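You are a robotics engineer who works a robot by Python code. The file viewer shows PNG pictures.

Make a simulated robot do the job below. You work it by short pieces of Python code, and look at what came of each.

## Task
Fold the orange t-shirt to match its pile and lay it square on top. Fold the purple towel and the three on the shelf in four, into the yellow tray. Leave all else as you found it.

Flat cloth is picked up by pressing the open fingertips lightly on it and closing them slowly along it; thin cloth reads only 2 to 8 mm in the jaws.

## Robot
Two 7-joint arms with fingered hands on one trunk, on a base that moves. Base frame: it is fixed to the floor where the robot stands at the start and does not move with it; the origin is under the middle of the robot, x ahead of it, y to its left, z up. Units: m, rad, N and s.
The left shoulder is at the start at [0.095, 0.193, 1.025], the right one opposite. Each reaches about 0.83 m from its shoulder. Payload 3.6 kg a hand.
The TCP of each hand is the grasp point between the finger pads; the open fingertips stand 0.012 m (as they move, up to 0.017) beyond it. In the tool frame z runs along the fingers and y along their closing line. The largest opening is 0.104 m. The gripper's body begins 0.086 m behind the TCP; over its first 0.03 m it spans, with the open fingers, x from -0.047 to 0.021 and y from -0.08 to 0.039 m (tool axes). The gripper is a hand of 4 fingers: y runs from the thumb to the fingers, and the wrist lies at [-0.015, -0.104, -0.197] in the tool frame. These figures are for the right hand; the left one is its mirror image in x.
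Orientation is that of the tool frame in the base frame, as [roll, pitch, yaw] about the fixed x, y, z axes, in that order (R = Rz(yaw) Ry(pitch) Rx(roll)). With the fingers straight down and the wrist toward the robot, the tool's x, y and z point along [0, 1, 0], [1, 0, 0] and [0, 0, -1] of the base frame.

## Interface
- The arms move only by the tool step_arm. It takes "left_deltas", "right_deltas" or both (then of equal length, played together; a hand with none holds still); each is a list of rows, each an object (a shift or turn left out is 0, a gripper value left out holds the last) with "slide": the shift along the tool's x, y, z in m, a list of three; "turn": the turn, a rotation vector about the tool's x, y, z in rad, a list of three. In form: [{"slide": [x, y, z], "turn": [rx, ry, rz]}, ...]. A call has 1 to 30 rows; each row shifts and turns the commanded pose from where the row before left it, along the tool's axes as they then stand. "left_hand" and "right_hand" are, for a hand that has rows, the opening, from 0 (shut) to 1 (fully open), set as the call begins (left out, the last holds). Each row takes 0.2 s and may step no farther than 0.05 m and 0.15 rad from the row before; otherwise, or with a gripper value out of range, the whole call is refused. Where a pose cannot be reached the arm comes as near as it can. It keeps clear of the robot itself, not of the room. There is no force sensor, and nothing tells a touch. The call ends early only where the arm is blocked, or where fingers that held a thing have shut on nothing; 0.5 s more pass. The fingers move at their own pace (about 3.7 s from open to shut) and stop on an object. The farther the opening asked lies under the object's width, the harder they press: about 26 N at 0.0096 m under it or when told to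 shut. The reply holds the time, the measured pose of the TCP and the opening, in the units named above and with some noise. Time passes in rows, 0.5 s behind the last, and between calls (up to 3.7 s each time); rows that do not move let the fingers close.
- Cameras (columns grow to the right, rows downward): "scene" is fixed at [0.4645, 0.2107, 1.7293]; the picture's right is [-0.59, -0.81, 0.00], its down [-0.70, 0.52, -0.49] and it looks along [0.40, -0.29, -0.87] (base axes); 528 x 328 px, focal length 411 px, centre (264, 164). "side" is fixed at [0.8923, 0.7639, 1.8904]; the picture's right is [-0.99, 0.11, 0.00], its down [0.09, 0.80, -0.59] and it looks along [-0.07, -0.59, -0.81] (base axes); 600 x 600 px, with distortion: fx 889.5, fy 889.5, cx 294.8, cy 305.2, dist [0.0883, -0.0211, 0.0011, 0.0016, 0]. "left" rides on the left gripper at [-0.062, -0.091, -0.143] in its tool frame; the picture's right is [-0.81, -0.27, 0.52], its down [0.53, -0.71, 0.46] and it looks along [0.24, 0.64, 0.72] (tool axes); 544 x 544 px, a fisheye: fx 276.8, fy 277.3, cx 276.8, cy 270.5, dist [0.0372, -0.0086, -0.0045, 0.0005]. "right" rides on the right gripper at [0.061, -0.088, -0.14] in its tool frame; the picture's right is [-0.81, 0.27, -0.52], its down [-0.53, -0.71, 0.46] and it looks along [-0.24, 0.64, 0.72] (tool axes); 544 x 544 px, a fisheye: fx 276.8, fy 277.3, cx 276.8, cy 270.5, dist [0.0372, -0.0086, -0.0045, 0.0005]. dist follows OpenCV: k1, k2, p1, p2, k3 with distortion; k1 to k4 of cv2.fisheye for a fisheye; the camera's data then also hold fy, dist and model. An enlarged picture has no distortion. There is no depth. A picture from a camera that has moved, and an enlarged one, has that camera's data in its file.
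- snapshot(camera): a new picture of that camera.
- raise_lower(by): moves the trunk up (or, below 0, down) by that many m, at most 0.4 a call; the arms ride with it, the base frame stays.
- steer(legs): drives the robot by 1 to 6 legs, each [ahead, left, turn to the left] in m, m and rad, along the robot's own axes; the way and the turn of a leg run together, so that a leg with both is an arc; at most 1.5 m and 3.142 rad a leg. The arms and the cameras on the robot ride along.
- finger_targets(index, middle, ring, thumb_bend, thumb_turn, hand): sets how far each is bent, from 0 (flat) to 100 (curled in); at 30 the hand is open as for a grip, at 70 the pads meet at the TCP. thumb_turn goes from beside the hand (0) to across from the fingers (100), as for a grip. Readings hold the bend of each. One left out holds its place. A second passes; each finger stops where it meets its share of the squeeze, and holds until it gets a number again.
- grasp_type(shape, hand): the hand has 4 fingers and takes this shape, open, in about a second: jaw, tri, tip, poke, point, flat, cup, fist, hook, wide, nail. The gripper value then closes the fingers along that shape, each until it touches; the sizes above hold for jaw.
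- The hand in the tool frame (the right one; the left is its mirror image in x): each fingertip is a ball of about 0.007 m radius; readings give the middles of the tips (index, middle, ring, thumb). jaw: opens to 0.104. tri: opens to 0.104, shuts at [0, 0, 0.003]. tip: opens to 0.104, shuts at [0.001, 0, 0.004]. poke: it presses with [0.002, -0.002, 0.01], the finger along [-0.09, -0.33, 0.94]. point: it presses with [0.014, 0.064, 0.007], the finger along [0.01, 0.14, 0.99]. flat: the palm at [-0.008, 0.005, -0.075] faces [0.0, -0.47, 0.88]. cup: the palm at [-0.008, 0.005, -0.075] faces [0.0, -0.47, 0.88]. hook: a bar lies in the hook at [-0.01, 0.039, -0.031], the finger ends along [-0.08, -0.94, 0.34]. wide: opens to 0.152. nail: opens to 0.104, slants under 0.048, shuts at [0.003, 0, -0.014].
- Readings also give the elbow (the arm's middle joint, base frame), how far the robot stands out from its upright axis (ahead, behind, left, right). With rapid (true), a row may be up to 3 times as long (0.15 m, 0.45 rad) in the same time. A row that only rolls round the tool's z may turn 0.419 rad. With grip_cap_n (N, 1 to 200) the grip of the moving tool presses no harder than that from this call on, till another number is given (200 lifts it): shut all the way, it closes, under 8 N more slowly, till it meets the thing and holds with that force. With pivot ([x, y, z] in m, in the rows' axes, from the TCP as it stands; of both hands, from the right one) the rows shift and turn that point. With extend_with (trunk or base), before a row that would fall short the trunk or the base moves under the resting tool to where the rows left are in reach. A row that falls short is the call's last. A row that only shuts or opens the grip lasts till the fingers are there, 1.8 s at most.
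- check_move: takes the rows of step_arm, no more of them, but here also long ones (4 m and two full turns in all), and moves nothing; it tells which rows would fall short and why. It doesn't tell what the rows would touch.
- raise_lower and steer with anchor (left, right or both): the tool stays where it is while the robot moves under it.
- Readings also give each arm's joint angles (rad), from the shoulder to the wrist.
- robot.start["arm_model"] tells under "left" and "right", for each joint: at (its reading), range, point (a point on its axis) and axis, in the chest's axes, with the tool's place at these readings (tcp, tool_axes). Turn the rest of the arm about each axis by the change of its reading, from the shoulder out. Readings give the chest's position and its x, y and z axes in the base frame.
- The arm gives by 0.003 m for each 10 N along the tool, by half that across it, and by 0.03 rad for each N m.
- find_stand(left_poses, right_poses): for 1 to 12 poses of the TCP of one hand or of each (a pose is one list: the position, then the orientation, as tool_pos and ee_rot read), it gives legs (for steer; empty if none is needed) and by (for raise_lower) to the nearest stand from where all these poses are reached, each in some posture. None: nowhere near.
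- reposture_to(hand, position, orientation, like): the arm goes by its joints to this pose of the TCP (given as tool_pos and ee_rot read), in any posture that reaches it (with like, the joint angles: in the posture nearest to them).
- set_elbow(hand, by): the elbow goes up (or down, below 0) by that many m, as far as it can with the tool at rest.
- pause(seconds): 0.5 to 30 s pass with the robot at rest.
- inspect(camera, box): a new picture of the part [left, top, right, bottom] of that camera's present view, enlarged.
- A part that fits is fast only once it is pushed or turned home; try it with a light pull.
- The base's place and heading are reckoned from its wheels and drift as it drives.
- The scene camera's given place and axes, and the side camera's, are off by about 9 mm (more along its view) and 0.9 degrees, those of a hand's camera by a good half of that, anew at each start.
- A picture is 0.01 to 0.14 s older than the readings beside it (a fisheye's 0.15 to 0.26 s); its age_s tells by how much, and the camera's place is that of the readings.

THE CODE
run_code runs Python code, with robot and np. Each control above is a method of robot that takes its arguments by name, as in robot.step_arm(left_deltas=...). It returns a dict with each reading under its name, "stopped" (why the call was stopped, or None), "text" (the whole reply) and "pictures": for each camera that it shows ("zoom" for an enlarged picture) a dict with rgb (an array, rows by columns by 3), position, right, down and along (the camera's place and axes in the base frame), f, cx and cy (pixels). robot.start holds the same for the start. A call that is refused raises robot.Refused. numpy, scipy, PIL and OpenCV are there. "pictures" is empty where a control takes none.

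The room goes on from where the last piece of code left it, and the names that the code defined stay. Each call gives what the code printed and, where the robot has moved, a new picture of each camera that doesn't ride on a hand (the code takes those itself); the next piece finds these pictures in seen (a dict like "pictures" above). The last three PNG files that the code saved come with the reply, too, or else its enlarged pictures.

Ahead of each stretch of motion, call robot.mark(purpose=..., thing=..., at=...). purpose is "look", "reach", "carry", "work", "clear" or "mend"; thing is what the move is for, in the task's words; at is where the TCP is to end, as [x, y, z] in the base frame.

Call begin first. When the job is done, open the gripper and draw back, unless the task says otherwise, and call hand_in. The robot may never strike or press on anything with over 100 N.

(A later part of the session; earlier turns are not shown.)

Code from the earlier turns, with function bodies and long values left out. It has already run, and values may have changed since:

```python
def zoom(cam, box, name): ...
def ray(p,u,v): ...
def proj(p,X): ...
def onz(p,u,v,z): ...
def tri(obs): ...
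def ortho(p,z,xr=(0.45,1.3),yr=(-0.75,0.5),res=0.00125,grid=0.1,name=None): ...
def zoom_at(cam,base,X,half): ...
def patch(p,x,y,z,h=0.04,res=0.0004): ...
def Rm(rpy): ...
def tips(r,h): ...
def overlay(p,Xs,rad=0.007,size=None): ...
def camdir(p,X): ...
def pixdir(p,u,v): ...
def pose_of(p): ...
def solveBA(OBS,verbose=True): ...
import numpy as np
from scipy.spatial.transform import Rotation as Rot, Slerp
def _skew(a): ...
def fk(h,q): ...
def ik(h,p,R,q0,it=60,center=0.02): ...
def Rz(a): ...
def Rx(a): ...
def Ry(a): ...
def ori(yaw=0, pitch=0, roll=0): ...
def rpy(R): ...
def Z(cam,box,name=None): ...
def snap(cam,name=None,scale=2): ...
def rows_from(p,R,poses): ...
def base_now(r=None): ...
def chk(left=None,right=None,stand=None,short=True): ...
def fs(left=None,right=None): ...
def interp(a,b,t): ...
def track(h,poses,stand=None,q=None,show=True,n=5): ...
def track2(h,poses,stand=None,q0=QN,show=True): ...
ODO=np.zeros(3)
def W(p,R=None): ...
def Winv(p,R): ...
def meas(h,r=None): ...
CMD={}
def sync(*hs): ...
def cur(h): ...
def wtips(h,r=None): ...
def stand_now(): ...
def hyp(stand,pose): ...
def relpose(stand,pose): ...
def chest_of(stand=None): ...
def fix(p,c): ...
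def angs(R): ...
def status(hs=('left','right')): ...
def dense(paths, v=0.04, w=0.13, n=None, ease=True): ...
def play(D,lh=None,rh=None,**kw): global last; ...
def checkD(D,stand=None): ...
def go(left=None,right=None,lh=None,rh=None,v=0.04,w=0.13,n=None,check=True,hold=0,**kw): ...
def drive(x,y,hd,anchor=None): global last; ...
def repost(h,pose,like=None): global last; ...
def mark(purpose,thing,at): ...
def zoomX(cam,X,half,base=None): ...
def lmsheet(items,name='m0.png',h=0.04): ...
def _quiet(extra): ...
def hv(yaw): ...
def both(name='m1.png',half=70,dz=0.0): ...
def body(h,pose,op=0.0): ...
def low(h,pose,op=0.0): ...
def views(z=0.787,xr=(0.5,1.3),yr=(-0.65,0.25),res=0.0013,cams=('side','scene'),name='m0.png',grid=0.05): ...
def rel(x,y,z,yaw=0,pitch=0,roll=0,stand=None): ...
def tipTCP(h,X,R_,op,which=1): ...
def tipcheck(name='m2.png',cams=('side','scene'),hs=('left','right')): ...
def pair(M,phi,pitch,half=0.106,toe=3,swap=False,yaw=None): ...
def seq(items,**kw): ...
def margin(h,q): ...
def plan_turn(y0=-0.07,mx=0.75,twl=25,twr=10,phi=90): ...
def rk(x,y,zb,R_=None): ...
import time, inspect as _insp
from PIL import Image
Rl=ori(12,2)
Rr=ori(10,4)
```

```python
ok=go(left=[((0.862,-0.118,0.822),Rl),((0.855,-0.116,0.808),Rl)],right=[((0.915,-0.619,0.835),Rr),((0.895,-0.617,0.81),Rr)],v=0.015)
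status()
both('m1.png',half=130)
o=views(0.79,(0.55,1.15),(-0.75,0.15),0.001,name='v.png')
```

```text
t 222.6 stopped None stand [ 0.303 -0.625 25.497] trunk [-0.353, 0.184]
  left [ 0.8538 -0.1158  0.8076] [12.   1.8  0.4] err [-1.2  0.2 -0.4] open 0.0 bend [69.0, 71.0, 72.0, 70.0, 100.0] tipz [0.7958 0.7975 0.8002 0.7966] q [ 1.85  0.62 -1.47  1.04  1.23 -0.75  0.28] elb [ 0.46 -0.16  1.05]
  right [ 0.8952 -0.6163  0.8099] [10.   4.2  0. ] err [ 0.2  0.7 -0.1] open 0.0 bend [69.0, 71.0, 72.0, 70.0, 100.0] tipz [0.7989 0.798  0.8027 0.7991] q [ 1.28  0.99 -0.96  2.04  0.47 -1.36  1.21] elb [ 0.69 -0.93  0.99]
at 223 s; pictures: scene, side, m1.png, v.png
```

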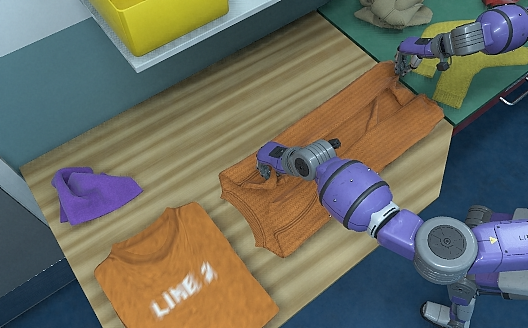

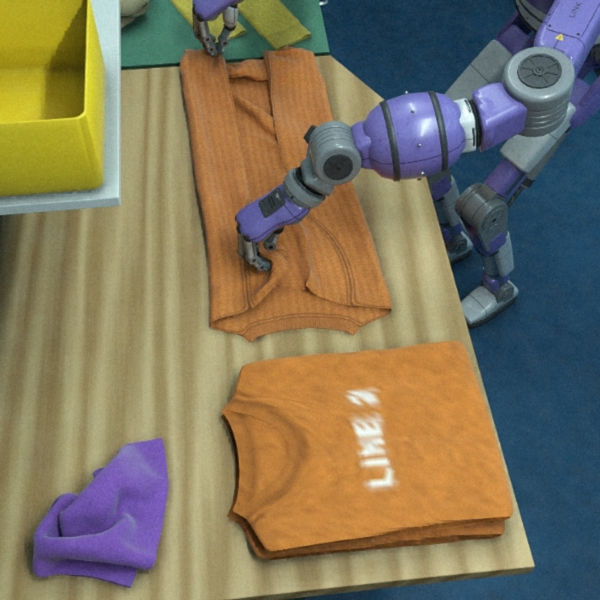

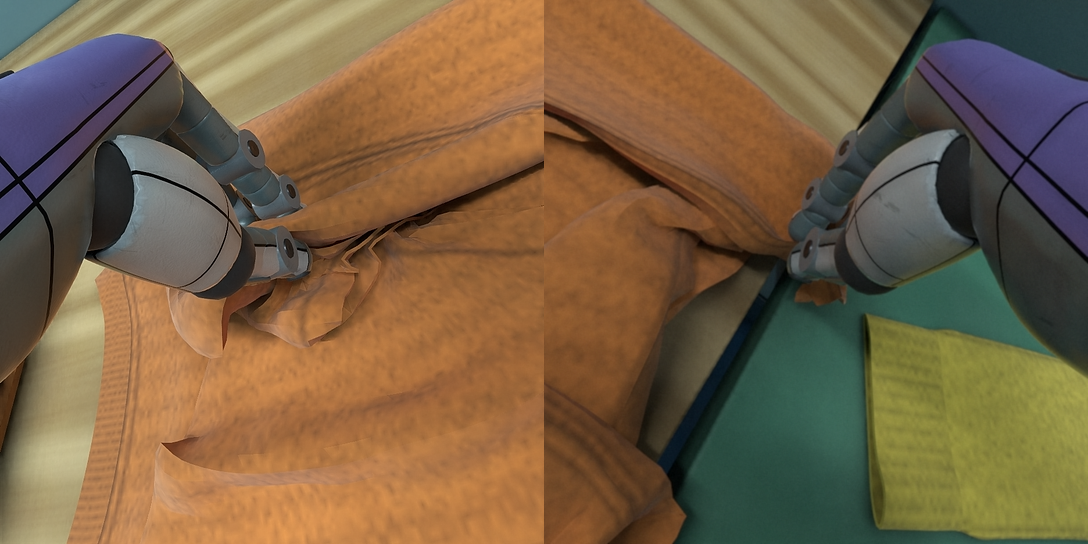

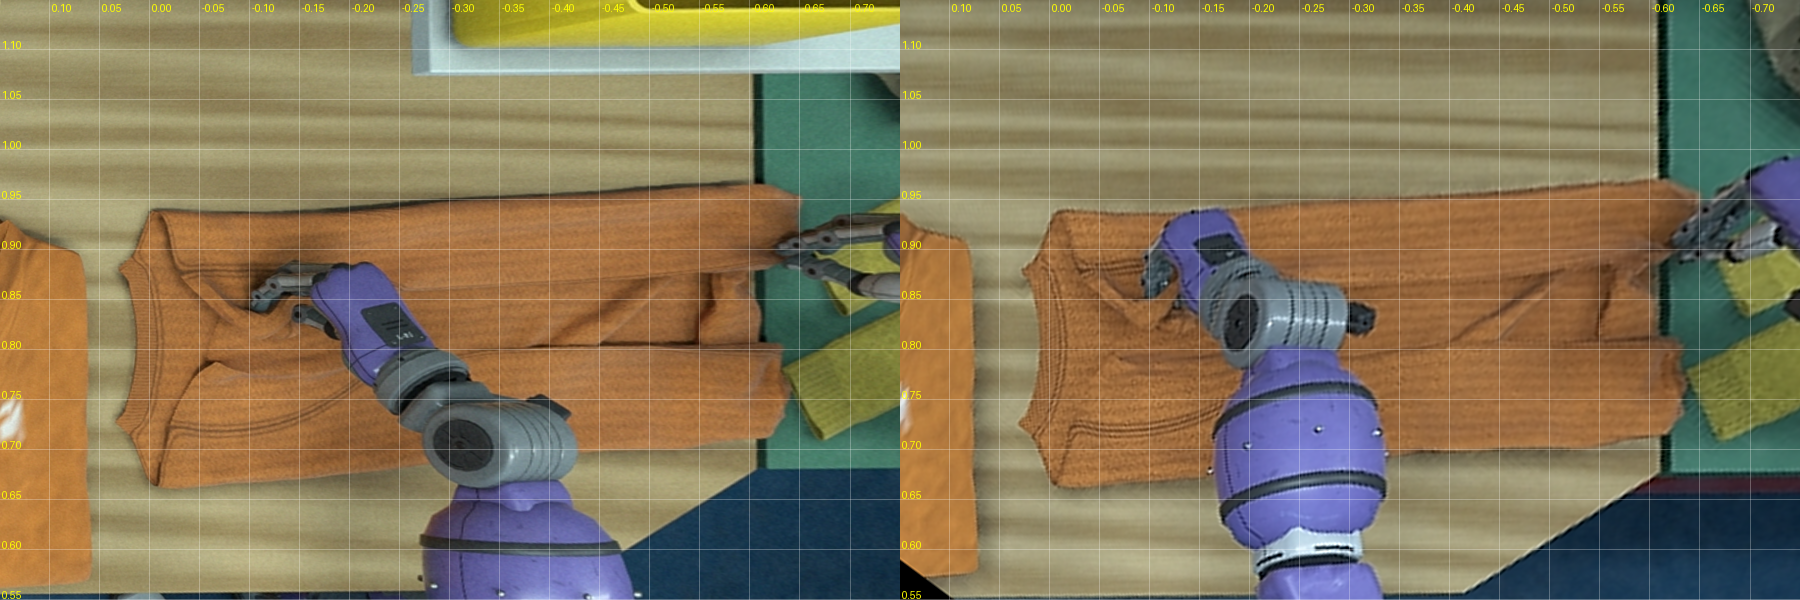

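```python
mark('clear','orange t-shirt',(0.80,-0.2,0.87))
ok=go(left=[((0.838,-0.119,0.808),Rl)],right=[((0.886,-0.619,0.812),Rr)],lh=0.38,rh=0.3,n=7)
ok=go(left=[((0.835,-0.121,0.84),Rl),((0.74,-0.33,0.88),ori(-10,0))],right=[((0.887,-0.62,0.84),Rr),((0.92,-0.64,0.88),Rr)],v=0.035)
status()
o=views(0.79,(0.55,1.15),(-0.75,0.15),0.001,name='v.png')
a2=zoomX('side',(0.82,-0.12,0.79),120); a=zoomX('side',(0.83,-0.56,0.79),100)
Image.fromarray(np.hstack([a2['rgb'],a['rgb']])).save('za.png')
pl=snap('left','l.png')
```

```text
t 226.9 stopped None stand [ 0.303 -0.625 25.497] trunk [-0.353, 0.184]
  left [ 0.7399 -0.3303  0.8792] [-9.9 -0.2 -0. ] err [-0.1 -0.3 -0.8] open 0.0403 bend [55.0, 55.0, 55.0, 54.0, 100.0] tipz [0.868  0.8682 0.8717 0.8695] q [ 1.94  0.83 -1.5   2.01  1.06 -1.04  0.67] elb [ 0.41 -0.13  1.08]
  right [ 0.9203 -0.6391  0.8801] [10.   4.2  0. ] err [0.3 0.9 0.1] open 0.0317 bend [58.0, 58.0, 58.0, 58.0, 100.0] tipz [0.8709 0.8707 0.8744 0.8683] q [ 1.42  1.07 -0.88  2.04  0.67 -1.41  1.09] elb [ 0.7  -0.94  1.02]
at 227 s; pictures: scene, side, v.png, za.png, l.png
```

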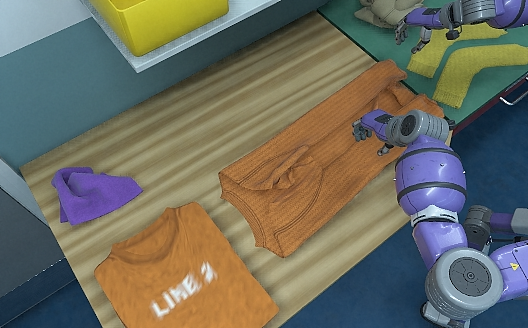

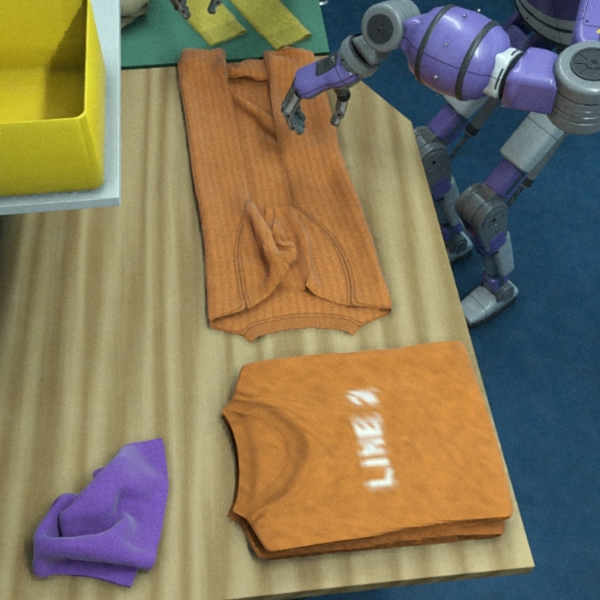

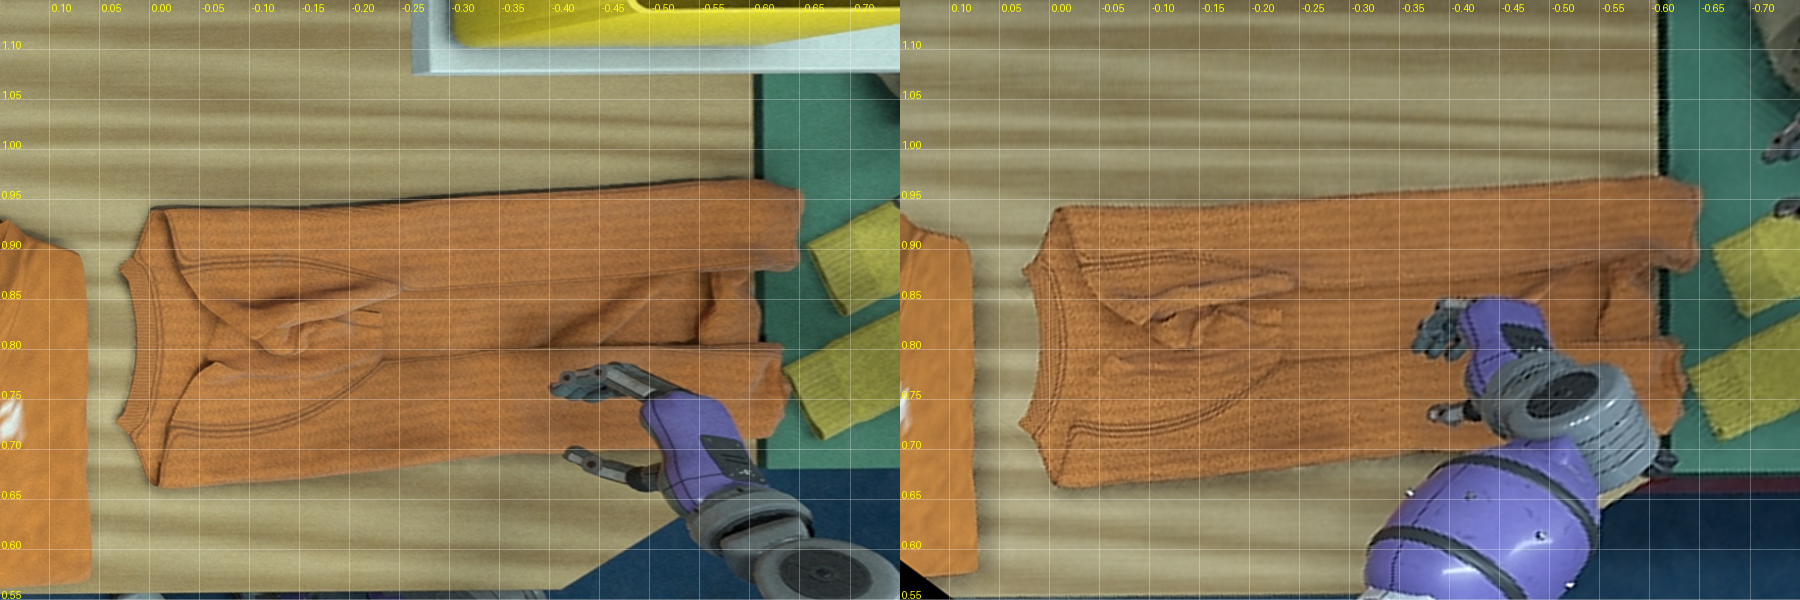

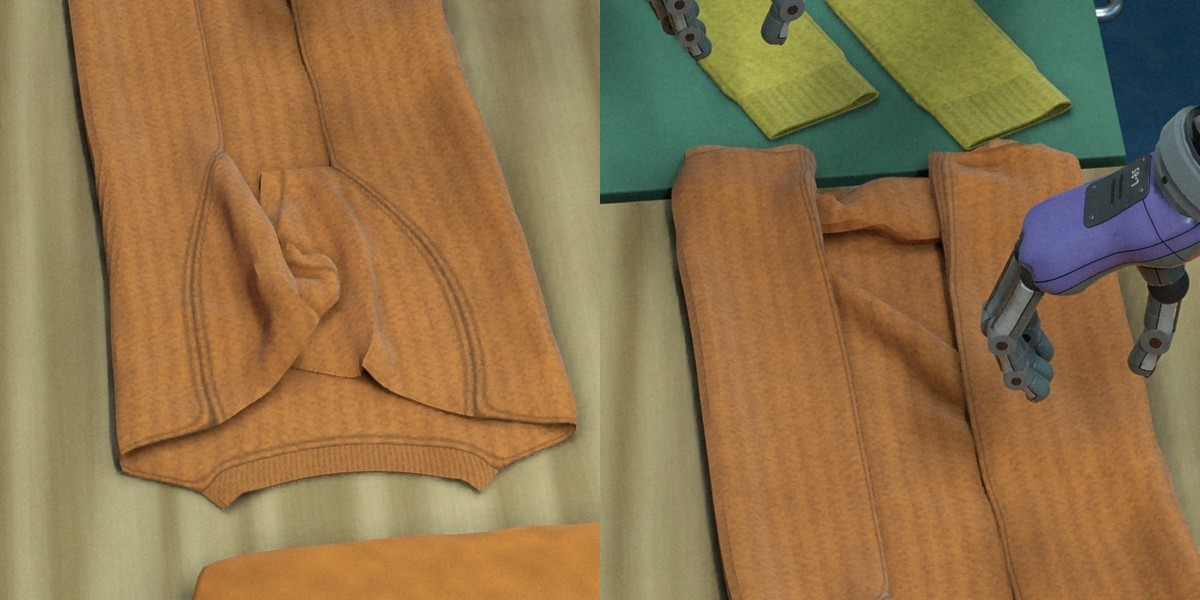

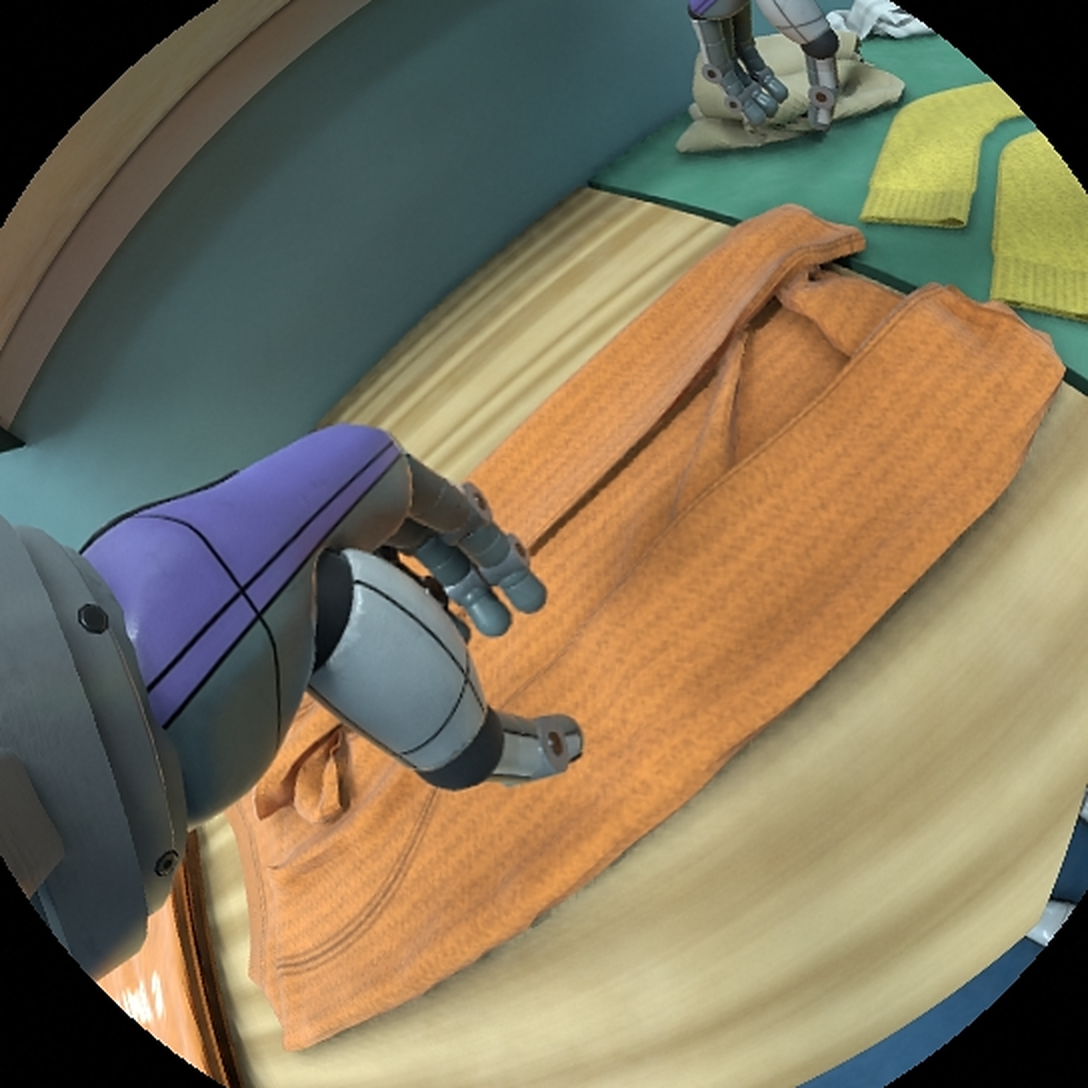

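```python
a2=zoomX('side',(0.825,-0.145,0.795),52)
b2=zoomX('scene',(0.825,-0.145,0.795),36)
Image.fromarray(a2['rgb']).resize((1200,1200),Image.LANCZOS).save('za.png'); Image.fromarray(b2['rgb']).resize((1320,820),Image.LANCZOS).save('zb.png')
```

```text
at 227 s; pictures: za.png, zb.png
```

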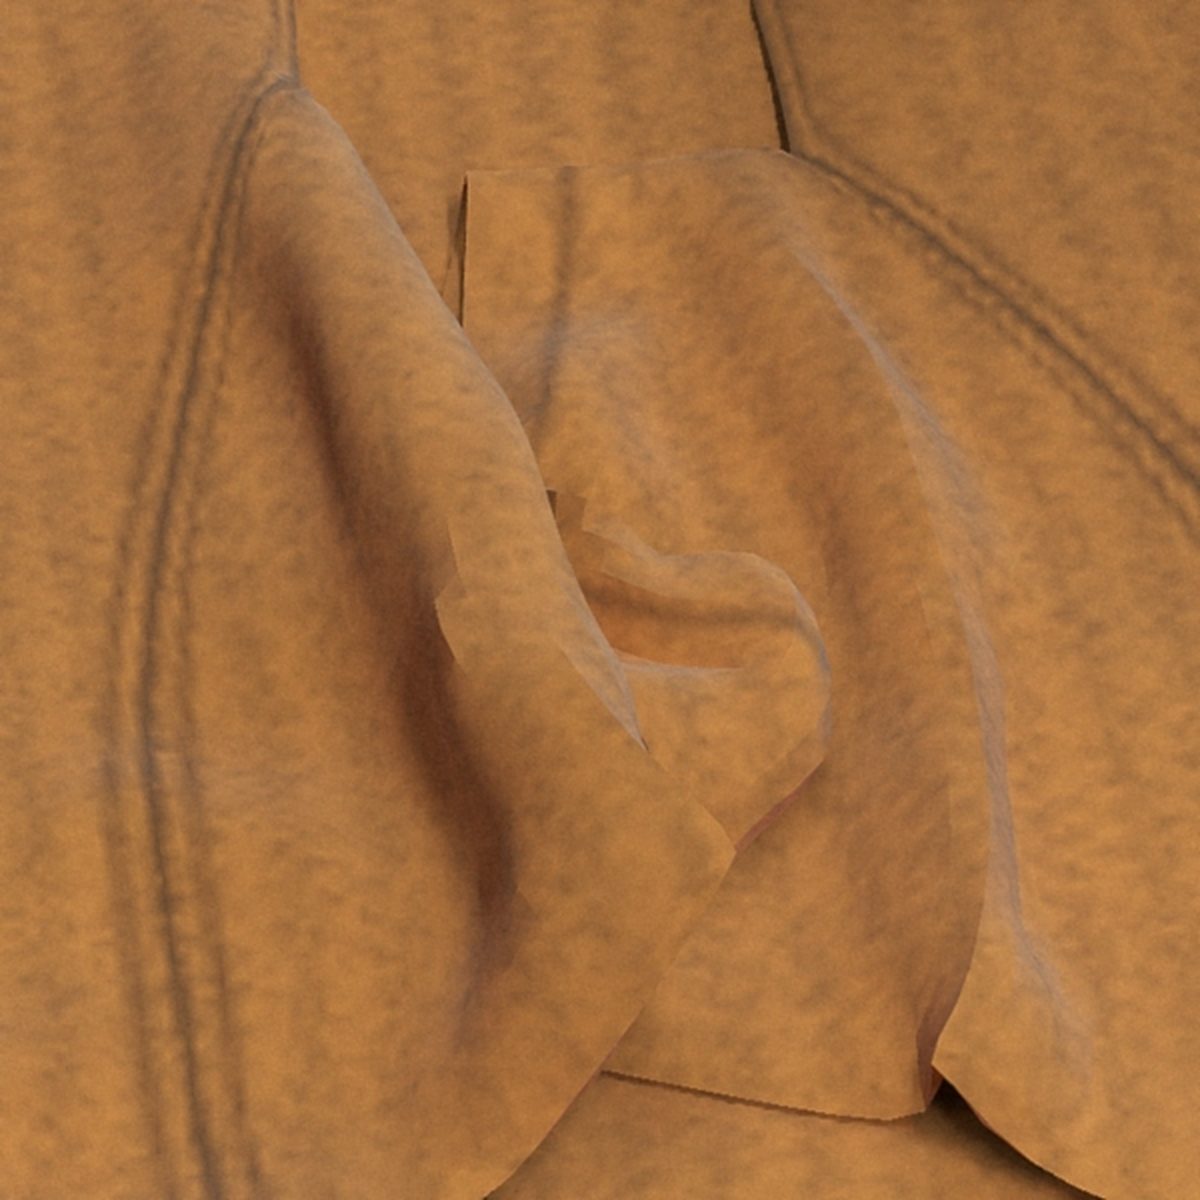

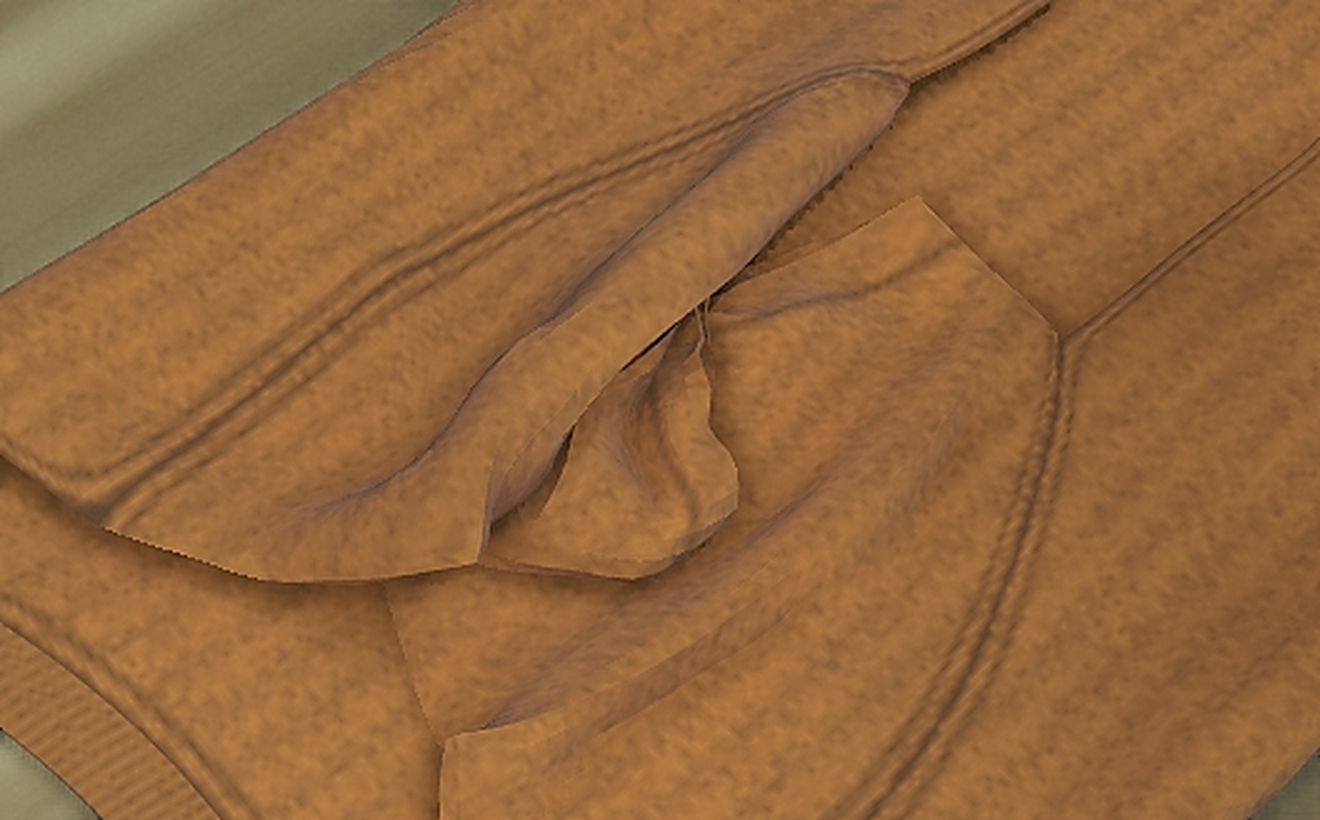

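```python
pts={'cuff top':((760,556),(737,470)),'cuff tip':((826,760),(637,578)),'ridge corner':((735,855),(480,562)),'kink':((645,748),(492,470)),'cuff in':((585,500),(700,345)),'armpit':((297,85),(908,82)),'ridge top':((440,600),(500,360))}
for k,(u,v) in pts.items():
    X,e=tri([(a2,u[0]/2,u[1]/2),(b2,v[0]/2.5,v[1]/2.5)]); print(k,np.round(X,3),round(e[0],4))
```

```text
cuff top [ 0.803 -0.148  0.799] 0.0002
cuff tip [ 0.797 -0.116  0.794] 0.0002
ridge corner [ 0.813 -0.084  0.815] 0.0001
kink [ 0.824 -0.095  0.826] 0.0009
cuff in [ 0.828 -0.157  0.807] 0.0024
armpit [ 0.86  -0.245  0.796] 0.0003
ridge top [ 0.846 -0.115  0.831] 0.0038
at 227 s; pictures: none, as the robot has not moved
```

```python
for yaw in (50,65,80):
    R_=ori(yaw,0)
    P=(0.810,-0.140,0.8015)
    print(yaw,chk(left=[((0.79,-0.2,0.865),ori(yaw*0.6,0)),((P[0],P[1],0.84),R_),(P,R_),((0.745,-0.14,0.815),R_)]))
    tips=np.array([[-0.006,0.034,0.004],[0.011,0.034,0.004],[0.028,0.035,0],[0,-0.035,0.003]])
    Rm=R_.as_matrix() if hasattr(R_,'as_matrix') else R_
    W=np.array(P)+tips@Rm.T
    print(np.round(W,3).tolist(), [np.round(proj(a2,w)*2,0).tolist() for w in W])
```

```text
50 every row is in reach
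[[0.836, -0.118, 0.798], [0.823, -0.107, 0.798], [0.811, -0.095, 0.802], [0.788, -0.167, 0.798]] [[[537.0, 753.0]], [[640.0, 808.0]], [[739.0, 849.0]], [[855.0, 449.0]]]
Traceback (most recent call last):
  File "code99", line 4, in <module>
    print(yaw,chk(left=[((0.79,-0.2,0.865),ori(yaw*0.6,0)),((P[0],P[1],0.84),R_),(P,R_),((0.745,-0.14,0.815),R_)]))
              ~~~^^^^^^^^^^^^^^^^^^^^^^^^^^^^^^^^^^^^^^^^^^^^^^^^^^^^^^^^^^^^^^^^^^^^^^^^^^^^^^^^^^^^^^^^^^^^^^^^^
TypeError: 'numpy.ndarray' object is not callable
at 227 s; pictures: scene, side
```

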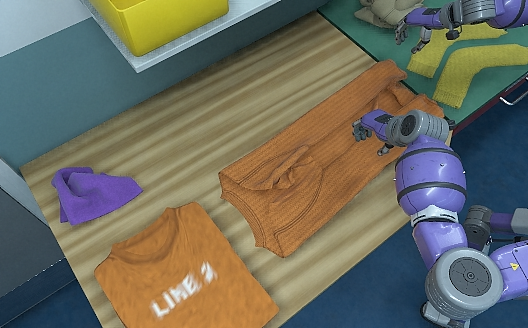

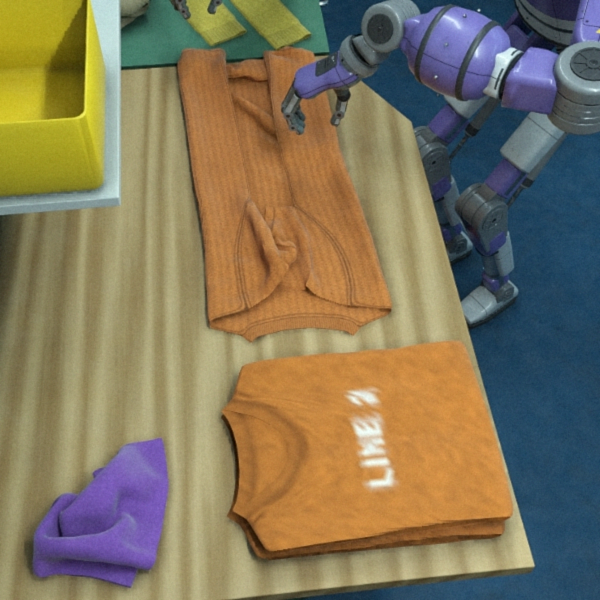

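```python
import types, dis, traceback
G=globals()
def names(co):
    s=set(co.co_names)
    for c in co.co_consts:
        if isinstance(c,types.CodeType): s|=names(c)
    return s
mine={'Rm','W','P','tips','R_','yaw','pts','a','b','a2','b2','o','p','pl','Rl','Rr','ok','k','u','v','X','e','f','z','best','pit','G'}
for n_,fn in list(G.items()):
    if isinstance(fn,types.FunctionType) and fn.__code__.co_filename.startswith('code'):
        used=[i.argval for i in dis.get_instructions(fn) if i.opname=='LOAD_GLOBAL']
        hit=(set(used)|names(fn.__code__))&mine
        if hit: print(n_,hit)
try:
    chk(left=[((0.79,-0.2,0.865),ori(30,0))])
except Exception: traceback.print_exc()
```

```text
Traceback (most recent call last):
  File "code100", line 15, in <module>
    chk(left=[((0.79,-0.2,0.865),ori(30,0))])
    ~~~^^^^^^^^^^^^^^^^^^^^^^^^^^^^^^^^^^^^^^
  File "<string>", line 24, in chk
  File "<string>", line 14, in cur
TypeError: 'numpy.ndarray' object is not callable
at 227 s; pictures: none, as the robot has not moved
```

```python
def gl(co):
    s={i.argval for i in dis.get_instructions(co) if i.opname=='LOAD_GLOBAL'}
    for c in co.co_consts:
        if isinstance(c,types.CodeType): s|=gl(c)
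    return s
import builtins
USED={}
for n_,fn in list(G.items()):
    if isinstance(fn,types.FunctionType) and fn.__globals__ is G:
        g={x for x in gl(fn.__code__) if not hasattr(builtins,x)}
        for x in g: USED.setdefault(x,[]).append(n_)
        if g&mine: print(n_,g&mine)
print(sorted(USED))
dis.dis(cur)
```

```text
fix {'W'}
cur {'W'}
chest_of {'W'}
meas {'Rm', 'W'}
sync {'Rm'}
stand_now {'W'}
status {'W'}
['B', 'CAL', 'CMD', 'CN', 'Image', 'ImageDraw', 'LM', 'LMP', 'ODO', 'PchipInterpolator', 'RD', 'Rm', 'Rot', 'Rx', 'Ry', 'Rz', 'Slerp', 'W', 'Winv', 'Z', '_M', '_quiet', 'angs', 'body', 'checkD', 'chest_of', 'chk', 'cur', 'cv2', 'dense', 'dis', 'fix', 'fk', 'gl', 'hyp', 'ik', 'interp', 'last', 'least_squares', 'meas', 'names', 'np', 'op', 'ori', 'ortho', 'overlay', 'pair', 'patch', 'play', 'proj', 'ray', 'relpose', 'robot', 'rows_from', 'rpy', 'snap', 'stand_now', 'sync', 'tipTCP', 'track', 'types', 'wtips', 'zoomX']
 14           RESUME                   0
              LOAD_GLOBAL              1 (W + NULL)
              LOAD_GLOBAL              2 (CMD)
              LOAD_FAST                0 (h)
              BINARY_SUBSCR
              CALL_FUNCTION_EX         0
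              RETURN_VALUE
at 227 s; pictures: none, as the robot has not moved
```

```python
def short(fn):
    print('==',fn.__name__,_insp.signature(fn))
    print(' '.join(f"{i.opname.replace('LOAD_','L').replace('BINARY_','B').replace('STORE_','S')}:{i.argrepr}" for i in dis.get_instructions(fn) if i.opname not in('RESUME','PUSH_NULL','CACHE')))
for fn in (Winv,meas,sync,stand_now,fix,chest_of,rpy): short(fn)
print(ODO, CMD)
```

```text
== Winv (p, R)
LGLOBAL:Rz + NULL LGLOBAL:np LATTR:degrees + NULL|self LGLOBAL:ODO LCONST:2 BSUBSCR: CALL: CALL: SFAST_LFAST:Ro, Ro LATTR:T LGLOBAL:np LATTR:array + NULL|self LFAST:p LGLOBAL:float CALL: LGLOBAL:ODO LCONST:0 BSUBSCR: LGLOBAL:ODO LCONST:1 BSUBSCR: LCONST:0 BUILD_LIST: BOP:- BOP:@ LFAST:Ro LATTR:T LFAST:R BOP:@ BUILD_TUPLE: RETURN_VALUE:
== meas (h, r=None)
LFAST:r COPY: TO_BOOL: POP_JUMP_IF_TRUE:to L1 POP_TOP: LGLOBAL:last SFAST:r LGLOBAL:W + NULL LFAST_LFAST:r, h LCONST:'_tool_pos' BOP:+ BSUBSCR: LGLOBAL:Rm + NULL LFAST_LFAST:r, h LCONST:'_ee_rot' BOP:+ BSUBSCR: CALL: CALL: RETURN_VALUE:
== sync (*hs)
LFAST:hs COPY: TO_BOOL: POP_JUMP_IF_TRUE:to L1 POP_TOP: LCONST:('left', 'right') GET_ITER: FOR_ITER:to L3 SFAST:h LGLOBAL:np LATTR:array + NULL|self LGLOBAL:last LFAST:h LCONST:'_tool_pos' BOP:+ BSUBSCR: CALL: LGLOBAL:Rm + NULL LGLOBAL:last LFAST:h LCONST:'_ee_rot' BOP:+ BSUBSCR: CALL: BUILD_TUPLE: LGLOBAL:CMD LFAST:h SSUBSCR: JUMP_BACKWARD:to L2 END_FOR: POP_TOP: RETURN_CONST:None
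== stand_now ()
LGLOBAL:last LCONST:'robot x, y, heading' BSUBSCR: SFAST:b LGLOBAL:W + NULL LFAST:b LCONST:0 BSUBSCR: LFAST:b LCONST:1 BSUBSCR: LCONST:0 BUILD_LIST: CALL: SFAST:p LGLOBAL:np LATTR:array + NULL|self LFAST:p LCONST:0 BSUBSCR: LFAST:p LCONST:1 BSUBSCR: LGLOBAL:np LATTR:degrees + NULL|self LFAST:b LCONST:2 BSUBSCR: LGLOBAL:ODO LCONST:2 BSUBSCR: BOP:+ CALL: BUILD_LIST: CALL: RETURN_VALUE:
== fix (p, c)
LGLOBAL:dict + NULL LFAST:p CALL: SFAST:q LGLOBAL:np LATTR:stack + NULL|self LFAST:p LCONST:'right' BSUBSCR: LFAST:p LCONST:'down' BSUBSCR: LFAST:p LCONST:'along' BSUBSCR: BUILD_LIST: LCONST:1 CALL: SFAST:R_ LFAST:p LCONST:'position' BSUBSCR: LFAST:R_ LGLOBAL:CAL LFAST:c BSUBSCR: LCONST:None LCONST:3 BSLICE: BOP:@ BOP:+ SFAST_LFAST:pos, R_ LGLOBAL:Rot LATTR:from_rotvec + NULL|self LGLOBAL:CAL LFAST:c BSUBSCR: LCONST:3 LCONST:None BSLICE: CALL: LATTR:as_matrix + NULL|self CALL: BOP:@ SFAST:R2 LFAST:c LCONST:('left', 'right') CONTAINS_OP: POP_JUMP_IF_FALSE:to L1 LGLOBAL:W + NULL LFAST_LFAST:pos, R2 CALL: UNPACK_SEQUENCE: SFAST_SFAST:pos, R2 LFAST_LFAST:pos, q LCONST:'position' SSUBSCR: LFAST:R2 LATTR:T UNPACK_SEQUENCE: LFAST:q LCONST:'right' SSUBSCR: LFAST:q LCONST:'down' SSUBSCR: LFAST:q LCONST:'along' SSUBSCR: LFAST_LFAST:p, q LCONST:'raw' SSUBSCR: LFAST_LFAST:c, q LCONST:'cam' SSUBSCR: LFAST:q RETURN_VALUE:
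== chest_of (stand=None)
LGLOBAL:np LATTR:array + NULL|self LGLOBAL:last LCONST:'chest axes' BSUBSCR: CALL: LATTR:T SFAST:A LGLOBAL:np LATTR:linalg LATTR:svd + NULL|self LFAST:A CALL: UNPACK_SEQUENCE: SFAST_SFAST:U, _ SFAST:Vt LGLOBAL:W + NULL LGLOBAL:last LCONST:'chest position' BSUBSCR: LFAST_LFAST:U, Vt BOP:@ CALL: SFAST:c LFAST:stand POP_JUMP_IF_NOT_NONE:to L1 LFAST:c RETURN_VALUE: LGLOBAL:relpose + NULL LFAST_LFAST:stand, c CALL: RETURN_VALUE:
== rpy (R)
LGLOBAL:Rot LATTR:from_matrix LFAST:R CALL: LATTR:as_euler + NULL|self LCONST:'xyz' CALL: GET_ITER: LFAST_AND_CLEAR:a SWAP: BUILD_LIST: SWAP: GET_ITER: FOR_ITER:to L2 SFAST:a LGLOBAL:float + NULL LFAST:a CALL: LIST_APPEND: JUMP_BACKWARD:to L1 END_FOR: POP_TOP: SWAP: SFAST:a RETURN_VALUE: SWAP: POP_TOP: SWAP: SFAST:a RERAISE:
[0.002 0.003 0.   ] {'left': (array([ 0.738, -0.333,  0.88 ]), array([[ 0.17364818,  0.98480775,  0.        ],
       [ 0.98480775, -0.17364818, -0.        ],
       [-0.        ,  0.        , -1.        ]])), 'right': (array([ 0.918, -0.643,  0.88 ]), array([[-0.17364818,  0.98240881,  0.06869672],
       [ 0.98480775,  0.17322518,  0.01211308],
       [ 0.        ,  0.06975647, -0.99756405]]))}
at 227 s; pictures: none, as the robot has not moved
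```

```python
def W(p,R=None):
    Ro=Rz(np.degrees(ODO[2]))
    q=Ro@np.array(p,float)+[ODO[0],ODO[1],0]
    return q if R is None else (q,Ro@R)
def Rm(e): return Rot.from_euler('xyz',e).as_matrix()
status()
print(USED['op'],USED['B'],USED['RD'])
HELP={k:v for k,v in G.items() if callable(v) and not k.startswith('__')}
def restore():
    bad=[k for k,v in HELP.items() if not callable(G.get(k))]
    for k in bad: G[k]=HELP[k]
    return bad
print(sorted(HELP))
def tipsw(h,pose,op_):
    s=-1 if h=='left' else 1
    T_=np.array([[0.006*s,0.007+op_/2,0.004],[-0.011*s,0.007+op_/2,0.004],[-0.028*s,0.008+op_/2,0],[0,-0.008-op_/2,0.003]])
    return np.array(pose[0])+T_@pose[1].T
for yw in (65,80,90):
    R1=ori(yw,0); P1=(0.810,-0.140,0.8015)
    print(yw,chk(left=[((0.79,-0.2,0.865),ori(yw*0.6,0)),((P1[0],P1[1],0.84),R1),(P1,R1),((0.745,-0.14,0.815),R1)]))
    print(np.round(tipsw('left',(P1,R1),0.054),3).tolist())
```

```text
t 226.9 stopped None stand [ 0.303 -0.625 25.497] trunk [-0.353, 0.184]
  left [ 0.7399 -0.3303  0.8792] [-9.9 -0.2 -0. ] err [-0.1 -0.3 -0.8] open 0.0403 bend [55.0, 55.0, 55.0, 54.0, 100.0] tipz [0.868  0.8682 0.8717 0.8695] q [ 1.94  0.83 -1.5   2.01  1.06 -1.04  0.67] elb [ 0.41 -0.13  1.08]
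  right [ 0.9203 -0.6391  0.8801] [10.   4.2  0. ] err [0.3 0.9 0.1] open 0.0317 bend [58.0, 58.0, 58.0, 58.0, 100.0] tipz [0.8709 0.8707 0.8744 0.8683] q [ 1.42  1.07 -0.88  2.04  0.67 -1.41  1.09] elb [ 0.7  -0.94  1.02]
['rk'] ['rk'] ['ori', 'angs']
['PchipInterpolator', 'Rm', 'Rot', 'Rx', 'Ry', 'Rz', 'Slerp', 'W', 'Winv', 'Z', '_quiet', '_skew', 'angs', 'base_now', 'body', 'both', 'camdir', 'checkD', 'chest_of', 'chk', 'cur', 'dense', 'drive', 'f', 'fix', 'fk', 'fn', 'fs', 'gl', 'go', 'hv', 'hyp', 'ik', 'interp', 'least_squares', 'lmsheet', 'low', 'margin', 'mark', 'meas', 'names', 'onz', 'ori', 'ortho', 'overlay', 'pair', 'patch', 'pixdir', 'plan_turn', 'play', 'pose_of', 'proj', 'ray', 'rel', 'relpose', 'repost', 'rk', 'rows_from', 'rpy', 'seq', 'short', 'snap', 'solveBA', 'stand_now', 'status', 'sync', 'tipTCP', 'tipcheck', 'track', 'track2', 'tri', 'views', 'wtips', 'zoom', 'zoomX', 'zoom_at']
65 every row is in reach
[[0.83, -0.112, 0.798], [0.814, -0.105, 0.798], [0.799, -0.096, 0.802], [0.795, -0.172, 0.798]]
80 every row is in reach
[[0.822, -0.108, 0.798], [0.805, -0.105, 0.798], [0.789, -0.101, 0.802], [0.804, -0.174, 0.798]]
90 every row is in reach
[[0.816, -0.106, 0.798], [0.799, -0.106, 0.798], [0.782, -0.105, 0.802], [0.81, -0.175, 0.798]]
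at 227 s; pictures: scene, side
```

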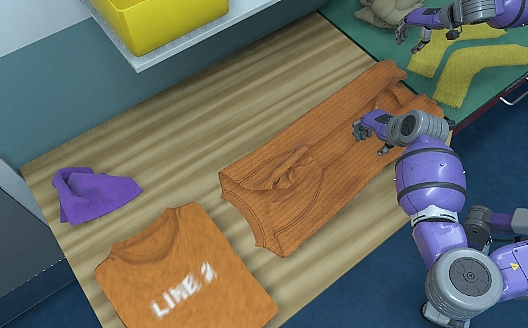

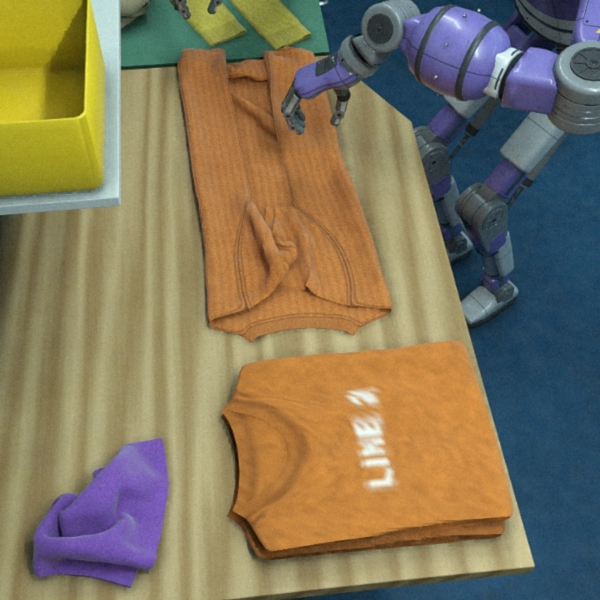

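```python
mark('reach','orange t-shirt far sleeve cuff',(0.808,-0.142,0.8005))
R1=ori(78,0); P1=(0.808,-0.142,0.8005)
ok=go(left=[((0.785,-0.22,0.868),ori(45,0)),((P1[0]-0.003,P1[1],0.84),R1),(P1,R1)],lh=0.44,v=0.03,w=0.14)
status(['left'])
both('m1.png',half=80)
a2=zoomX('side',(0.815,-0.145,0.795),60); Image.fromarray(a2['rgb']).save('za.png')
```

```text
t 230.1 stopped None stand [ 0.303 -0.625 25.497] trunk [-0.353, 0.184]
  left [ 0.8069 -0.1415  0.8002] [78.2  0.2  0.4] err [-1.1  0.5 -0.3] open 0.0457 bend [53.0, 52.0, 53.0, 52.0, 100.0] tipz [0.7891 0.7889 0.7946 0.7911] q [ 1.84  0.48 -1.48  1.21  0.7  -1.52  1.71] elb [ 0.49 -0.19  1.04]
at 230 s; pictures: scene, side, m1.png, za.png
```

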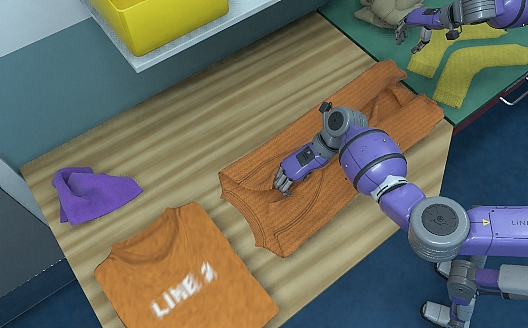

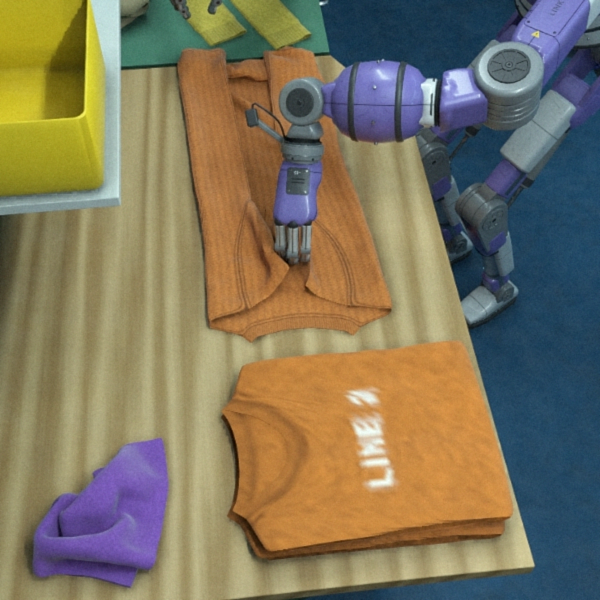

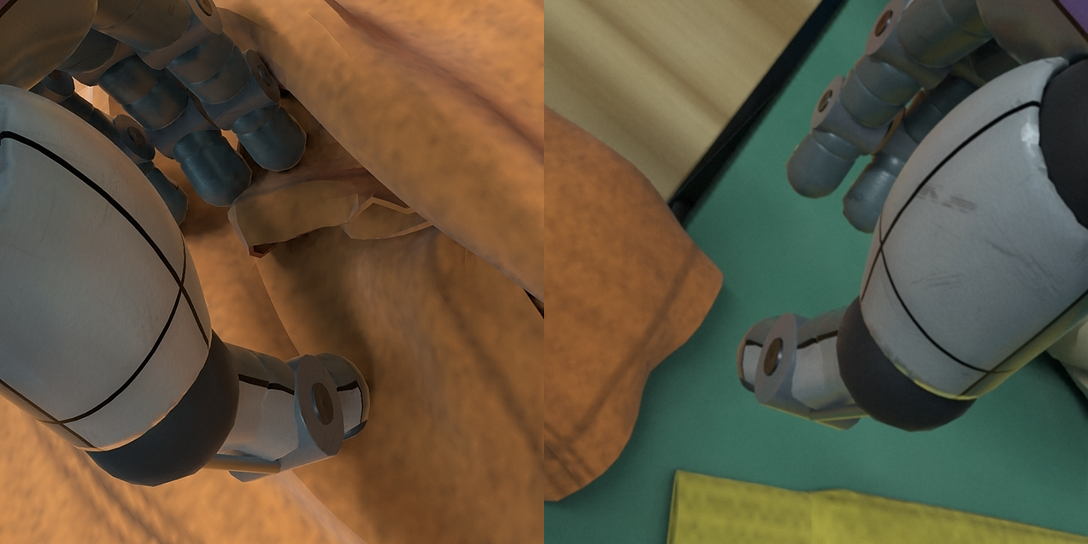

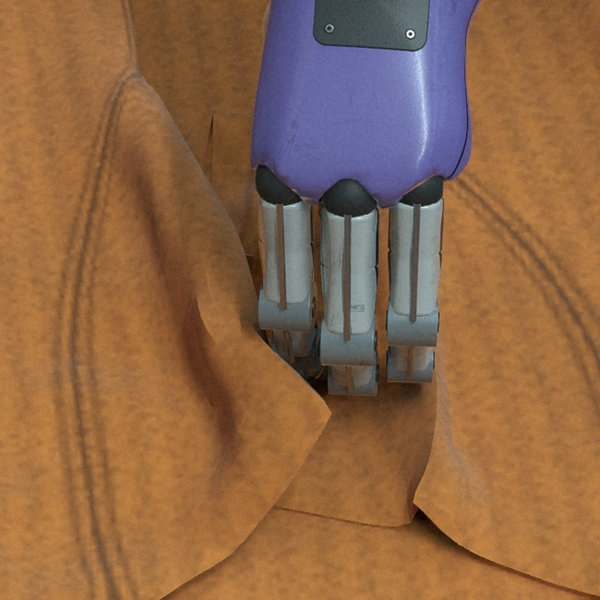

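```python
P2=(0.811,-0.134,0.8015)
ok=go(left=[(P2,R1)],lh=0,n=8,hold=1)
mark('work','orange t-shirt far sleeve',(0.745,-0.13,0.81))
ok=go(left=[((0.803,-0.134,0.815),R1),((0.775,-0.134,0.82),ori(70,0))],v=0.012)
status(['left'])
both('m1.png',half=130)
a2=zoomX('side',(0.815,-0.145,0.795),90); Image.fromarray(a2['rgb']).save('za.png')
```

```text
t 235.8 stopped None stand [ 0.303 -0.625 25.497] trunk [-0.353, 0.184]
  left [ 0.7734 -0.1339  0.8202] [70.3  0.1  0.4] err [-1.6  0.1  0.2] open 0.0 bend [69.0, 71.0, 72.0, 70.0, 100.0] tipz [0.8089 0.8087 0.8131 0.8103] q [ 1.86  0.66 -1.5   1.47  0.73 -1.5   1.65] elb [ 0.45 -0.15  1.05]
at 236 s; pictures: scene, side, m1.png, za.png
```

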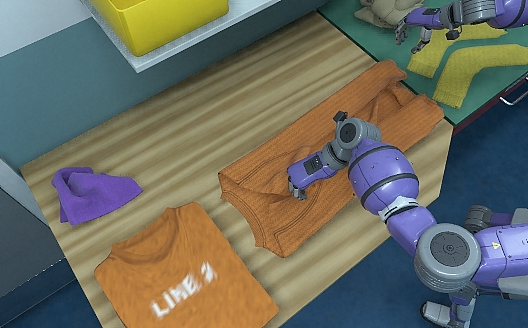

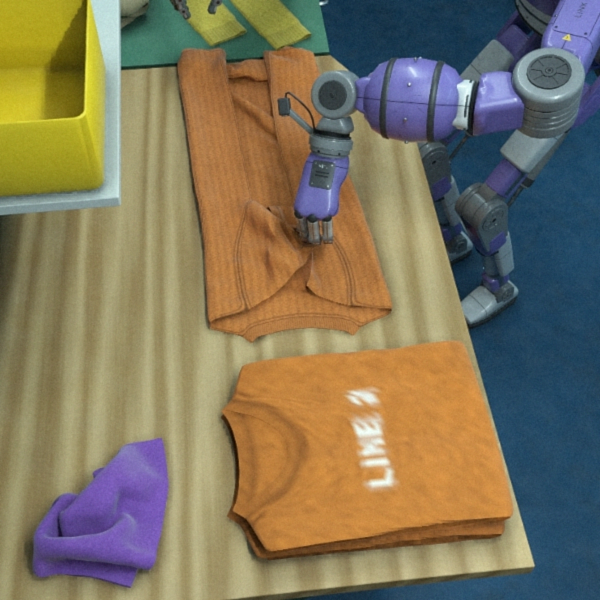

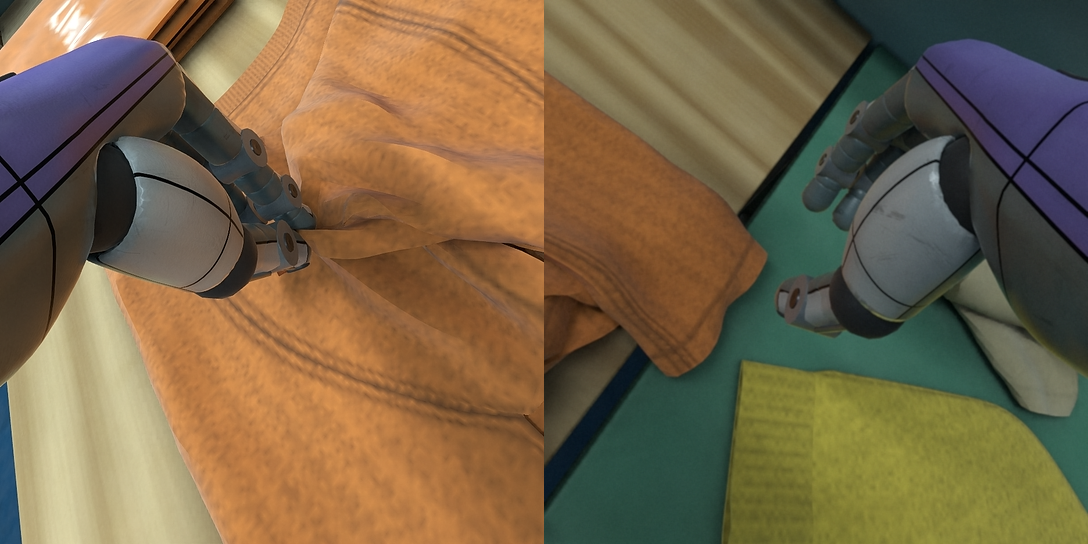

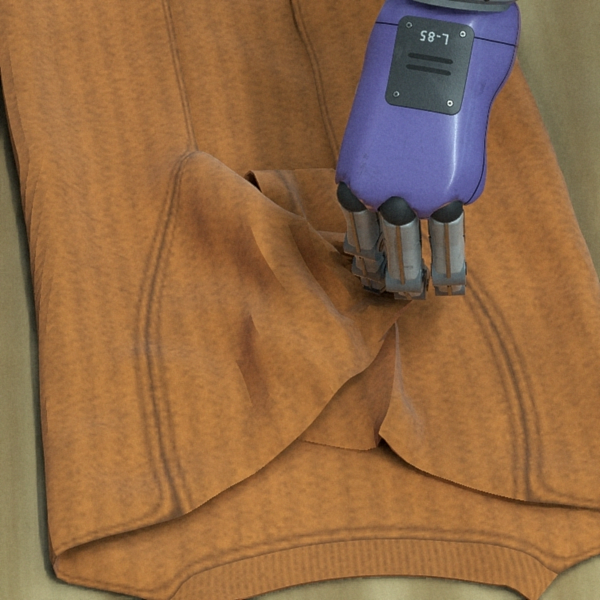

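```python
R2=ori(55,0)
ok=go(left=[((0.760,-0.130,0.815),ori(62,0)),((0.752,-0.127,0.805),R2)],v=0.01)
mark('clear','orange t-shirt',(0.74,-0.3,0.87))
ok=go(left=[((0.750,-0.129,0.807),R2)],lh=0.3,n=6)
ok=go(left=[((0.748,-0.132,0.835),R2),((0.73,-0.32,0.87),ori(10,0))],v=0.035,lh=0.4)
status(['left'])
o=views(0.79,(0.55,1.15),(-0.75,0.15),0.001,name='v.png')
a2=zoomX('side',(0.815,-0.145,0.795),90); Image.fromarray(a2['rgb']).save('za.png')
```

```text
t 241.3 stopped None stand [ 0.303 -0.625 25.497] trunk [-0.353, 0.184]
  left [ 0.7294 -0.3206  0.8701] [ 9.9 -0.5  0.3] err [-0.6 -0.6  0.1] open 0.0421 bend [54.0, 54.0, 54.0, 54.0, 100.0] tipz [0.8593 0.8587 0.8625 0.8605] q [ 1.94  0.81 -1.53  2.09  0.85 -1.24  1.12] elb [ 0.41 -0.13  1.08]
at 241 s; pictures: scene, side, v.png, za.png
```

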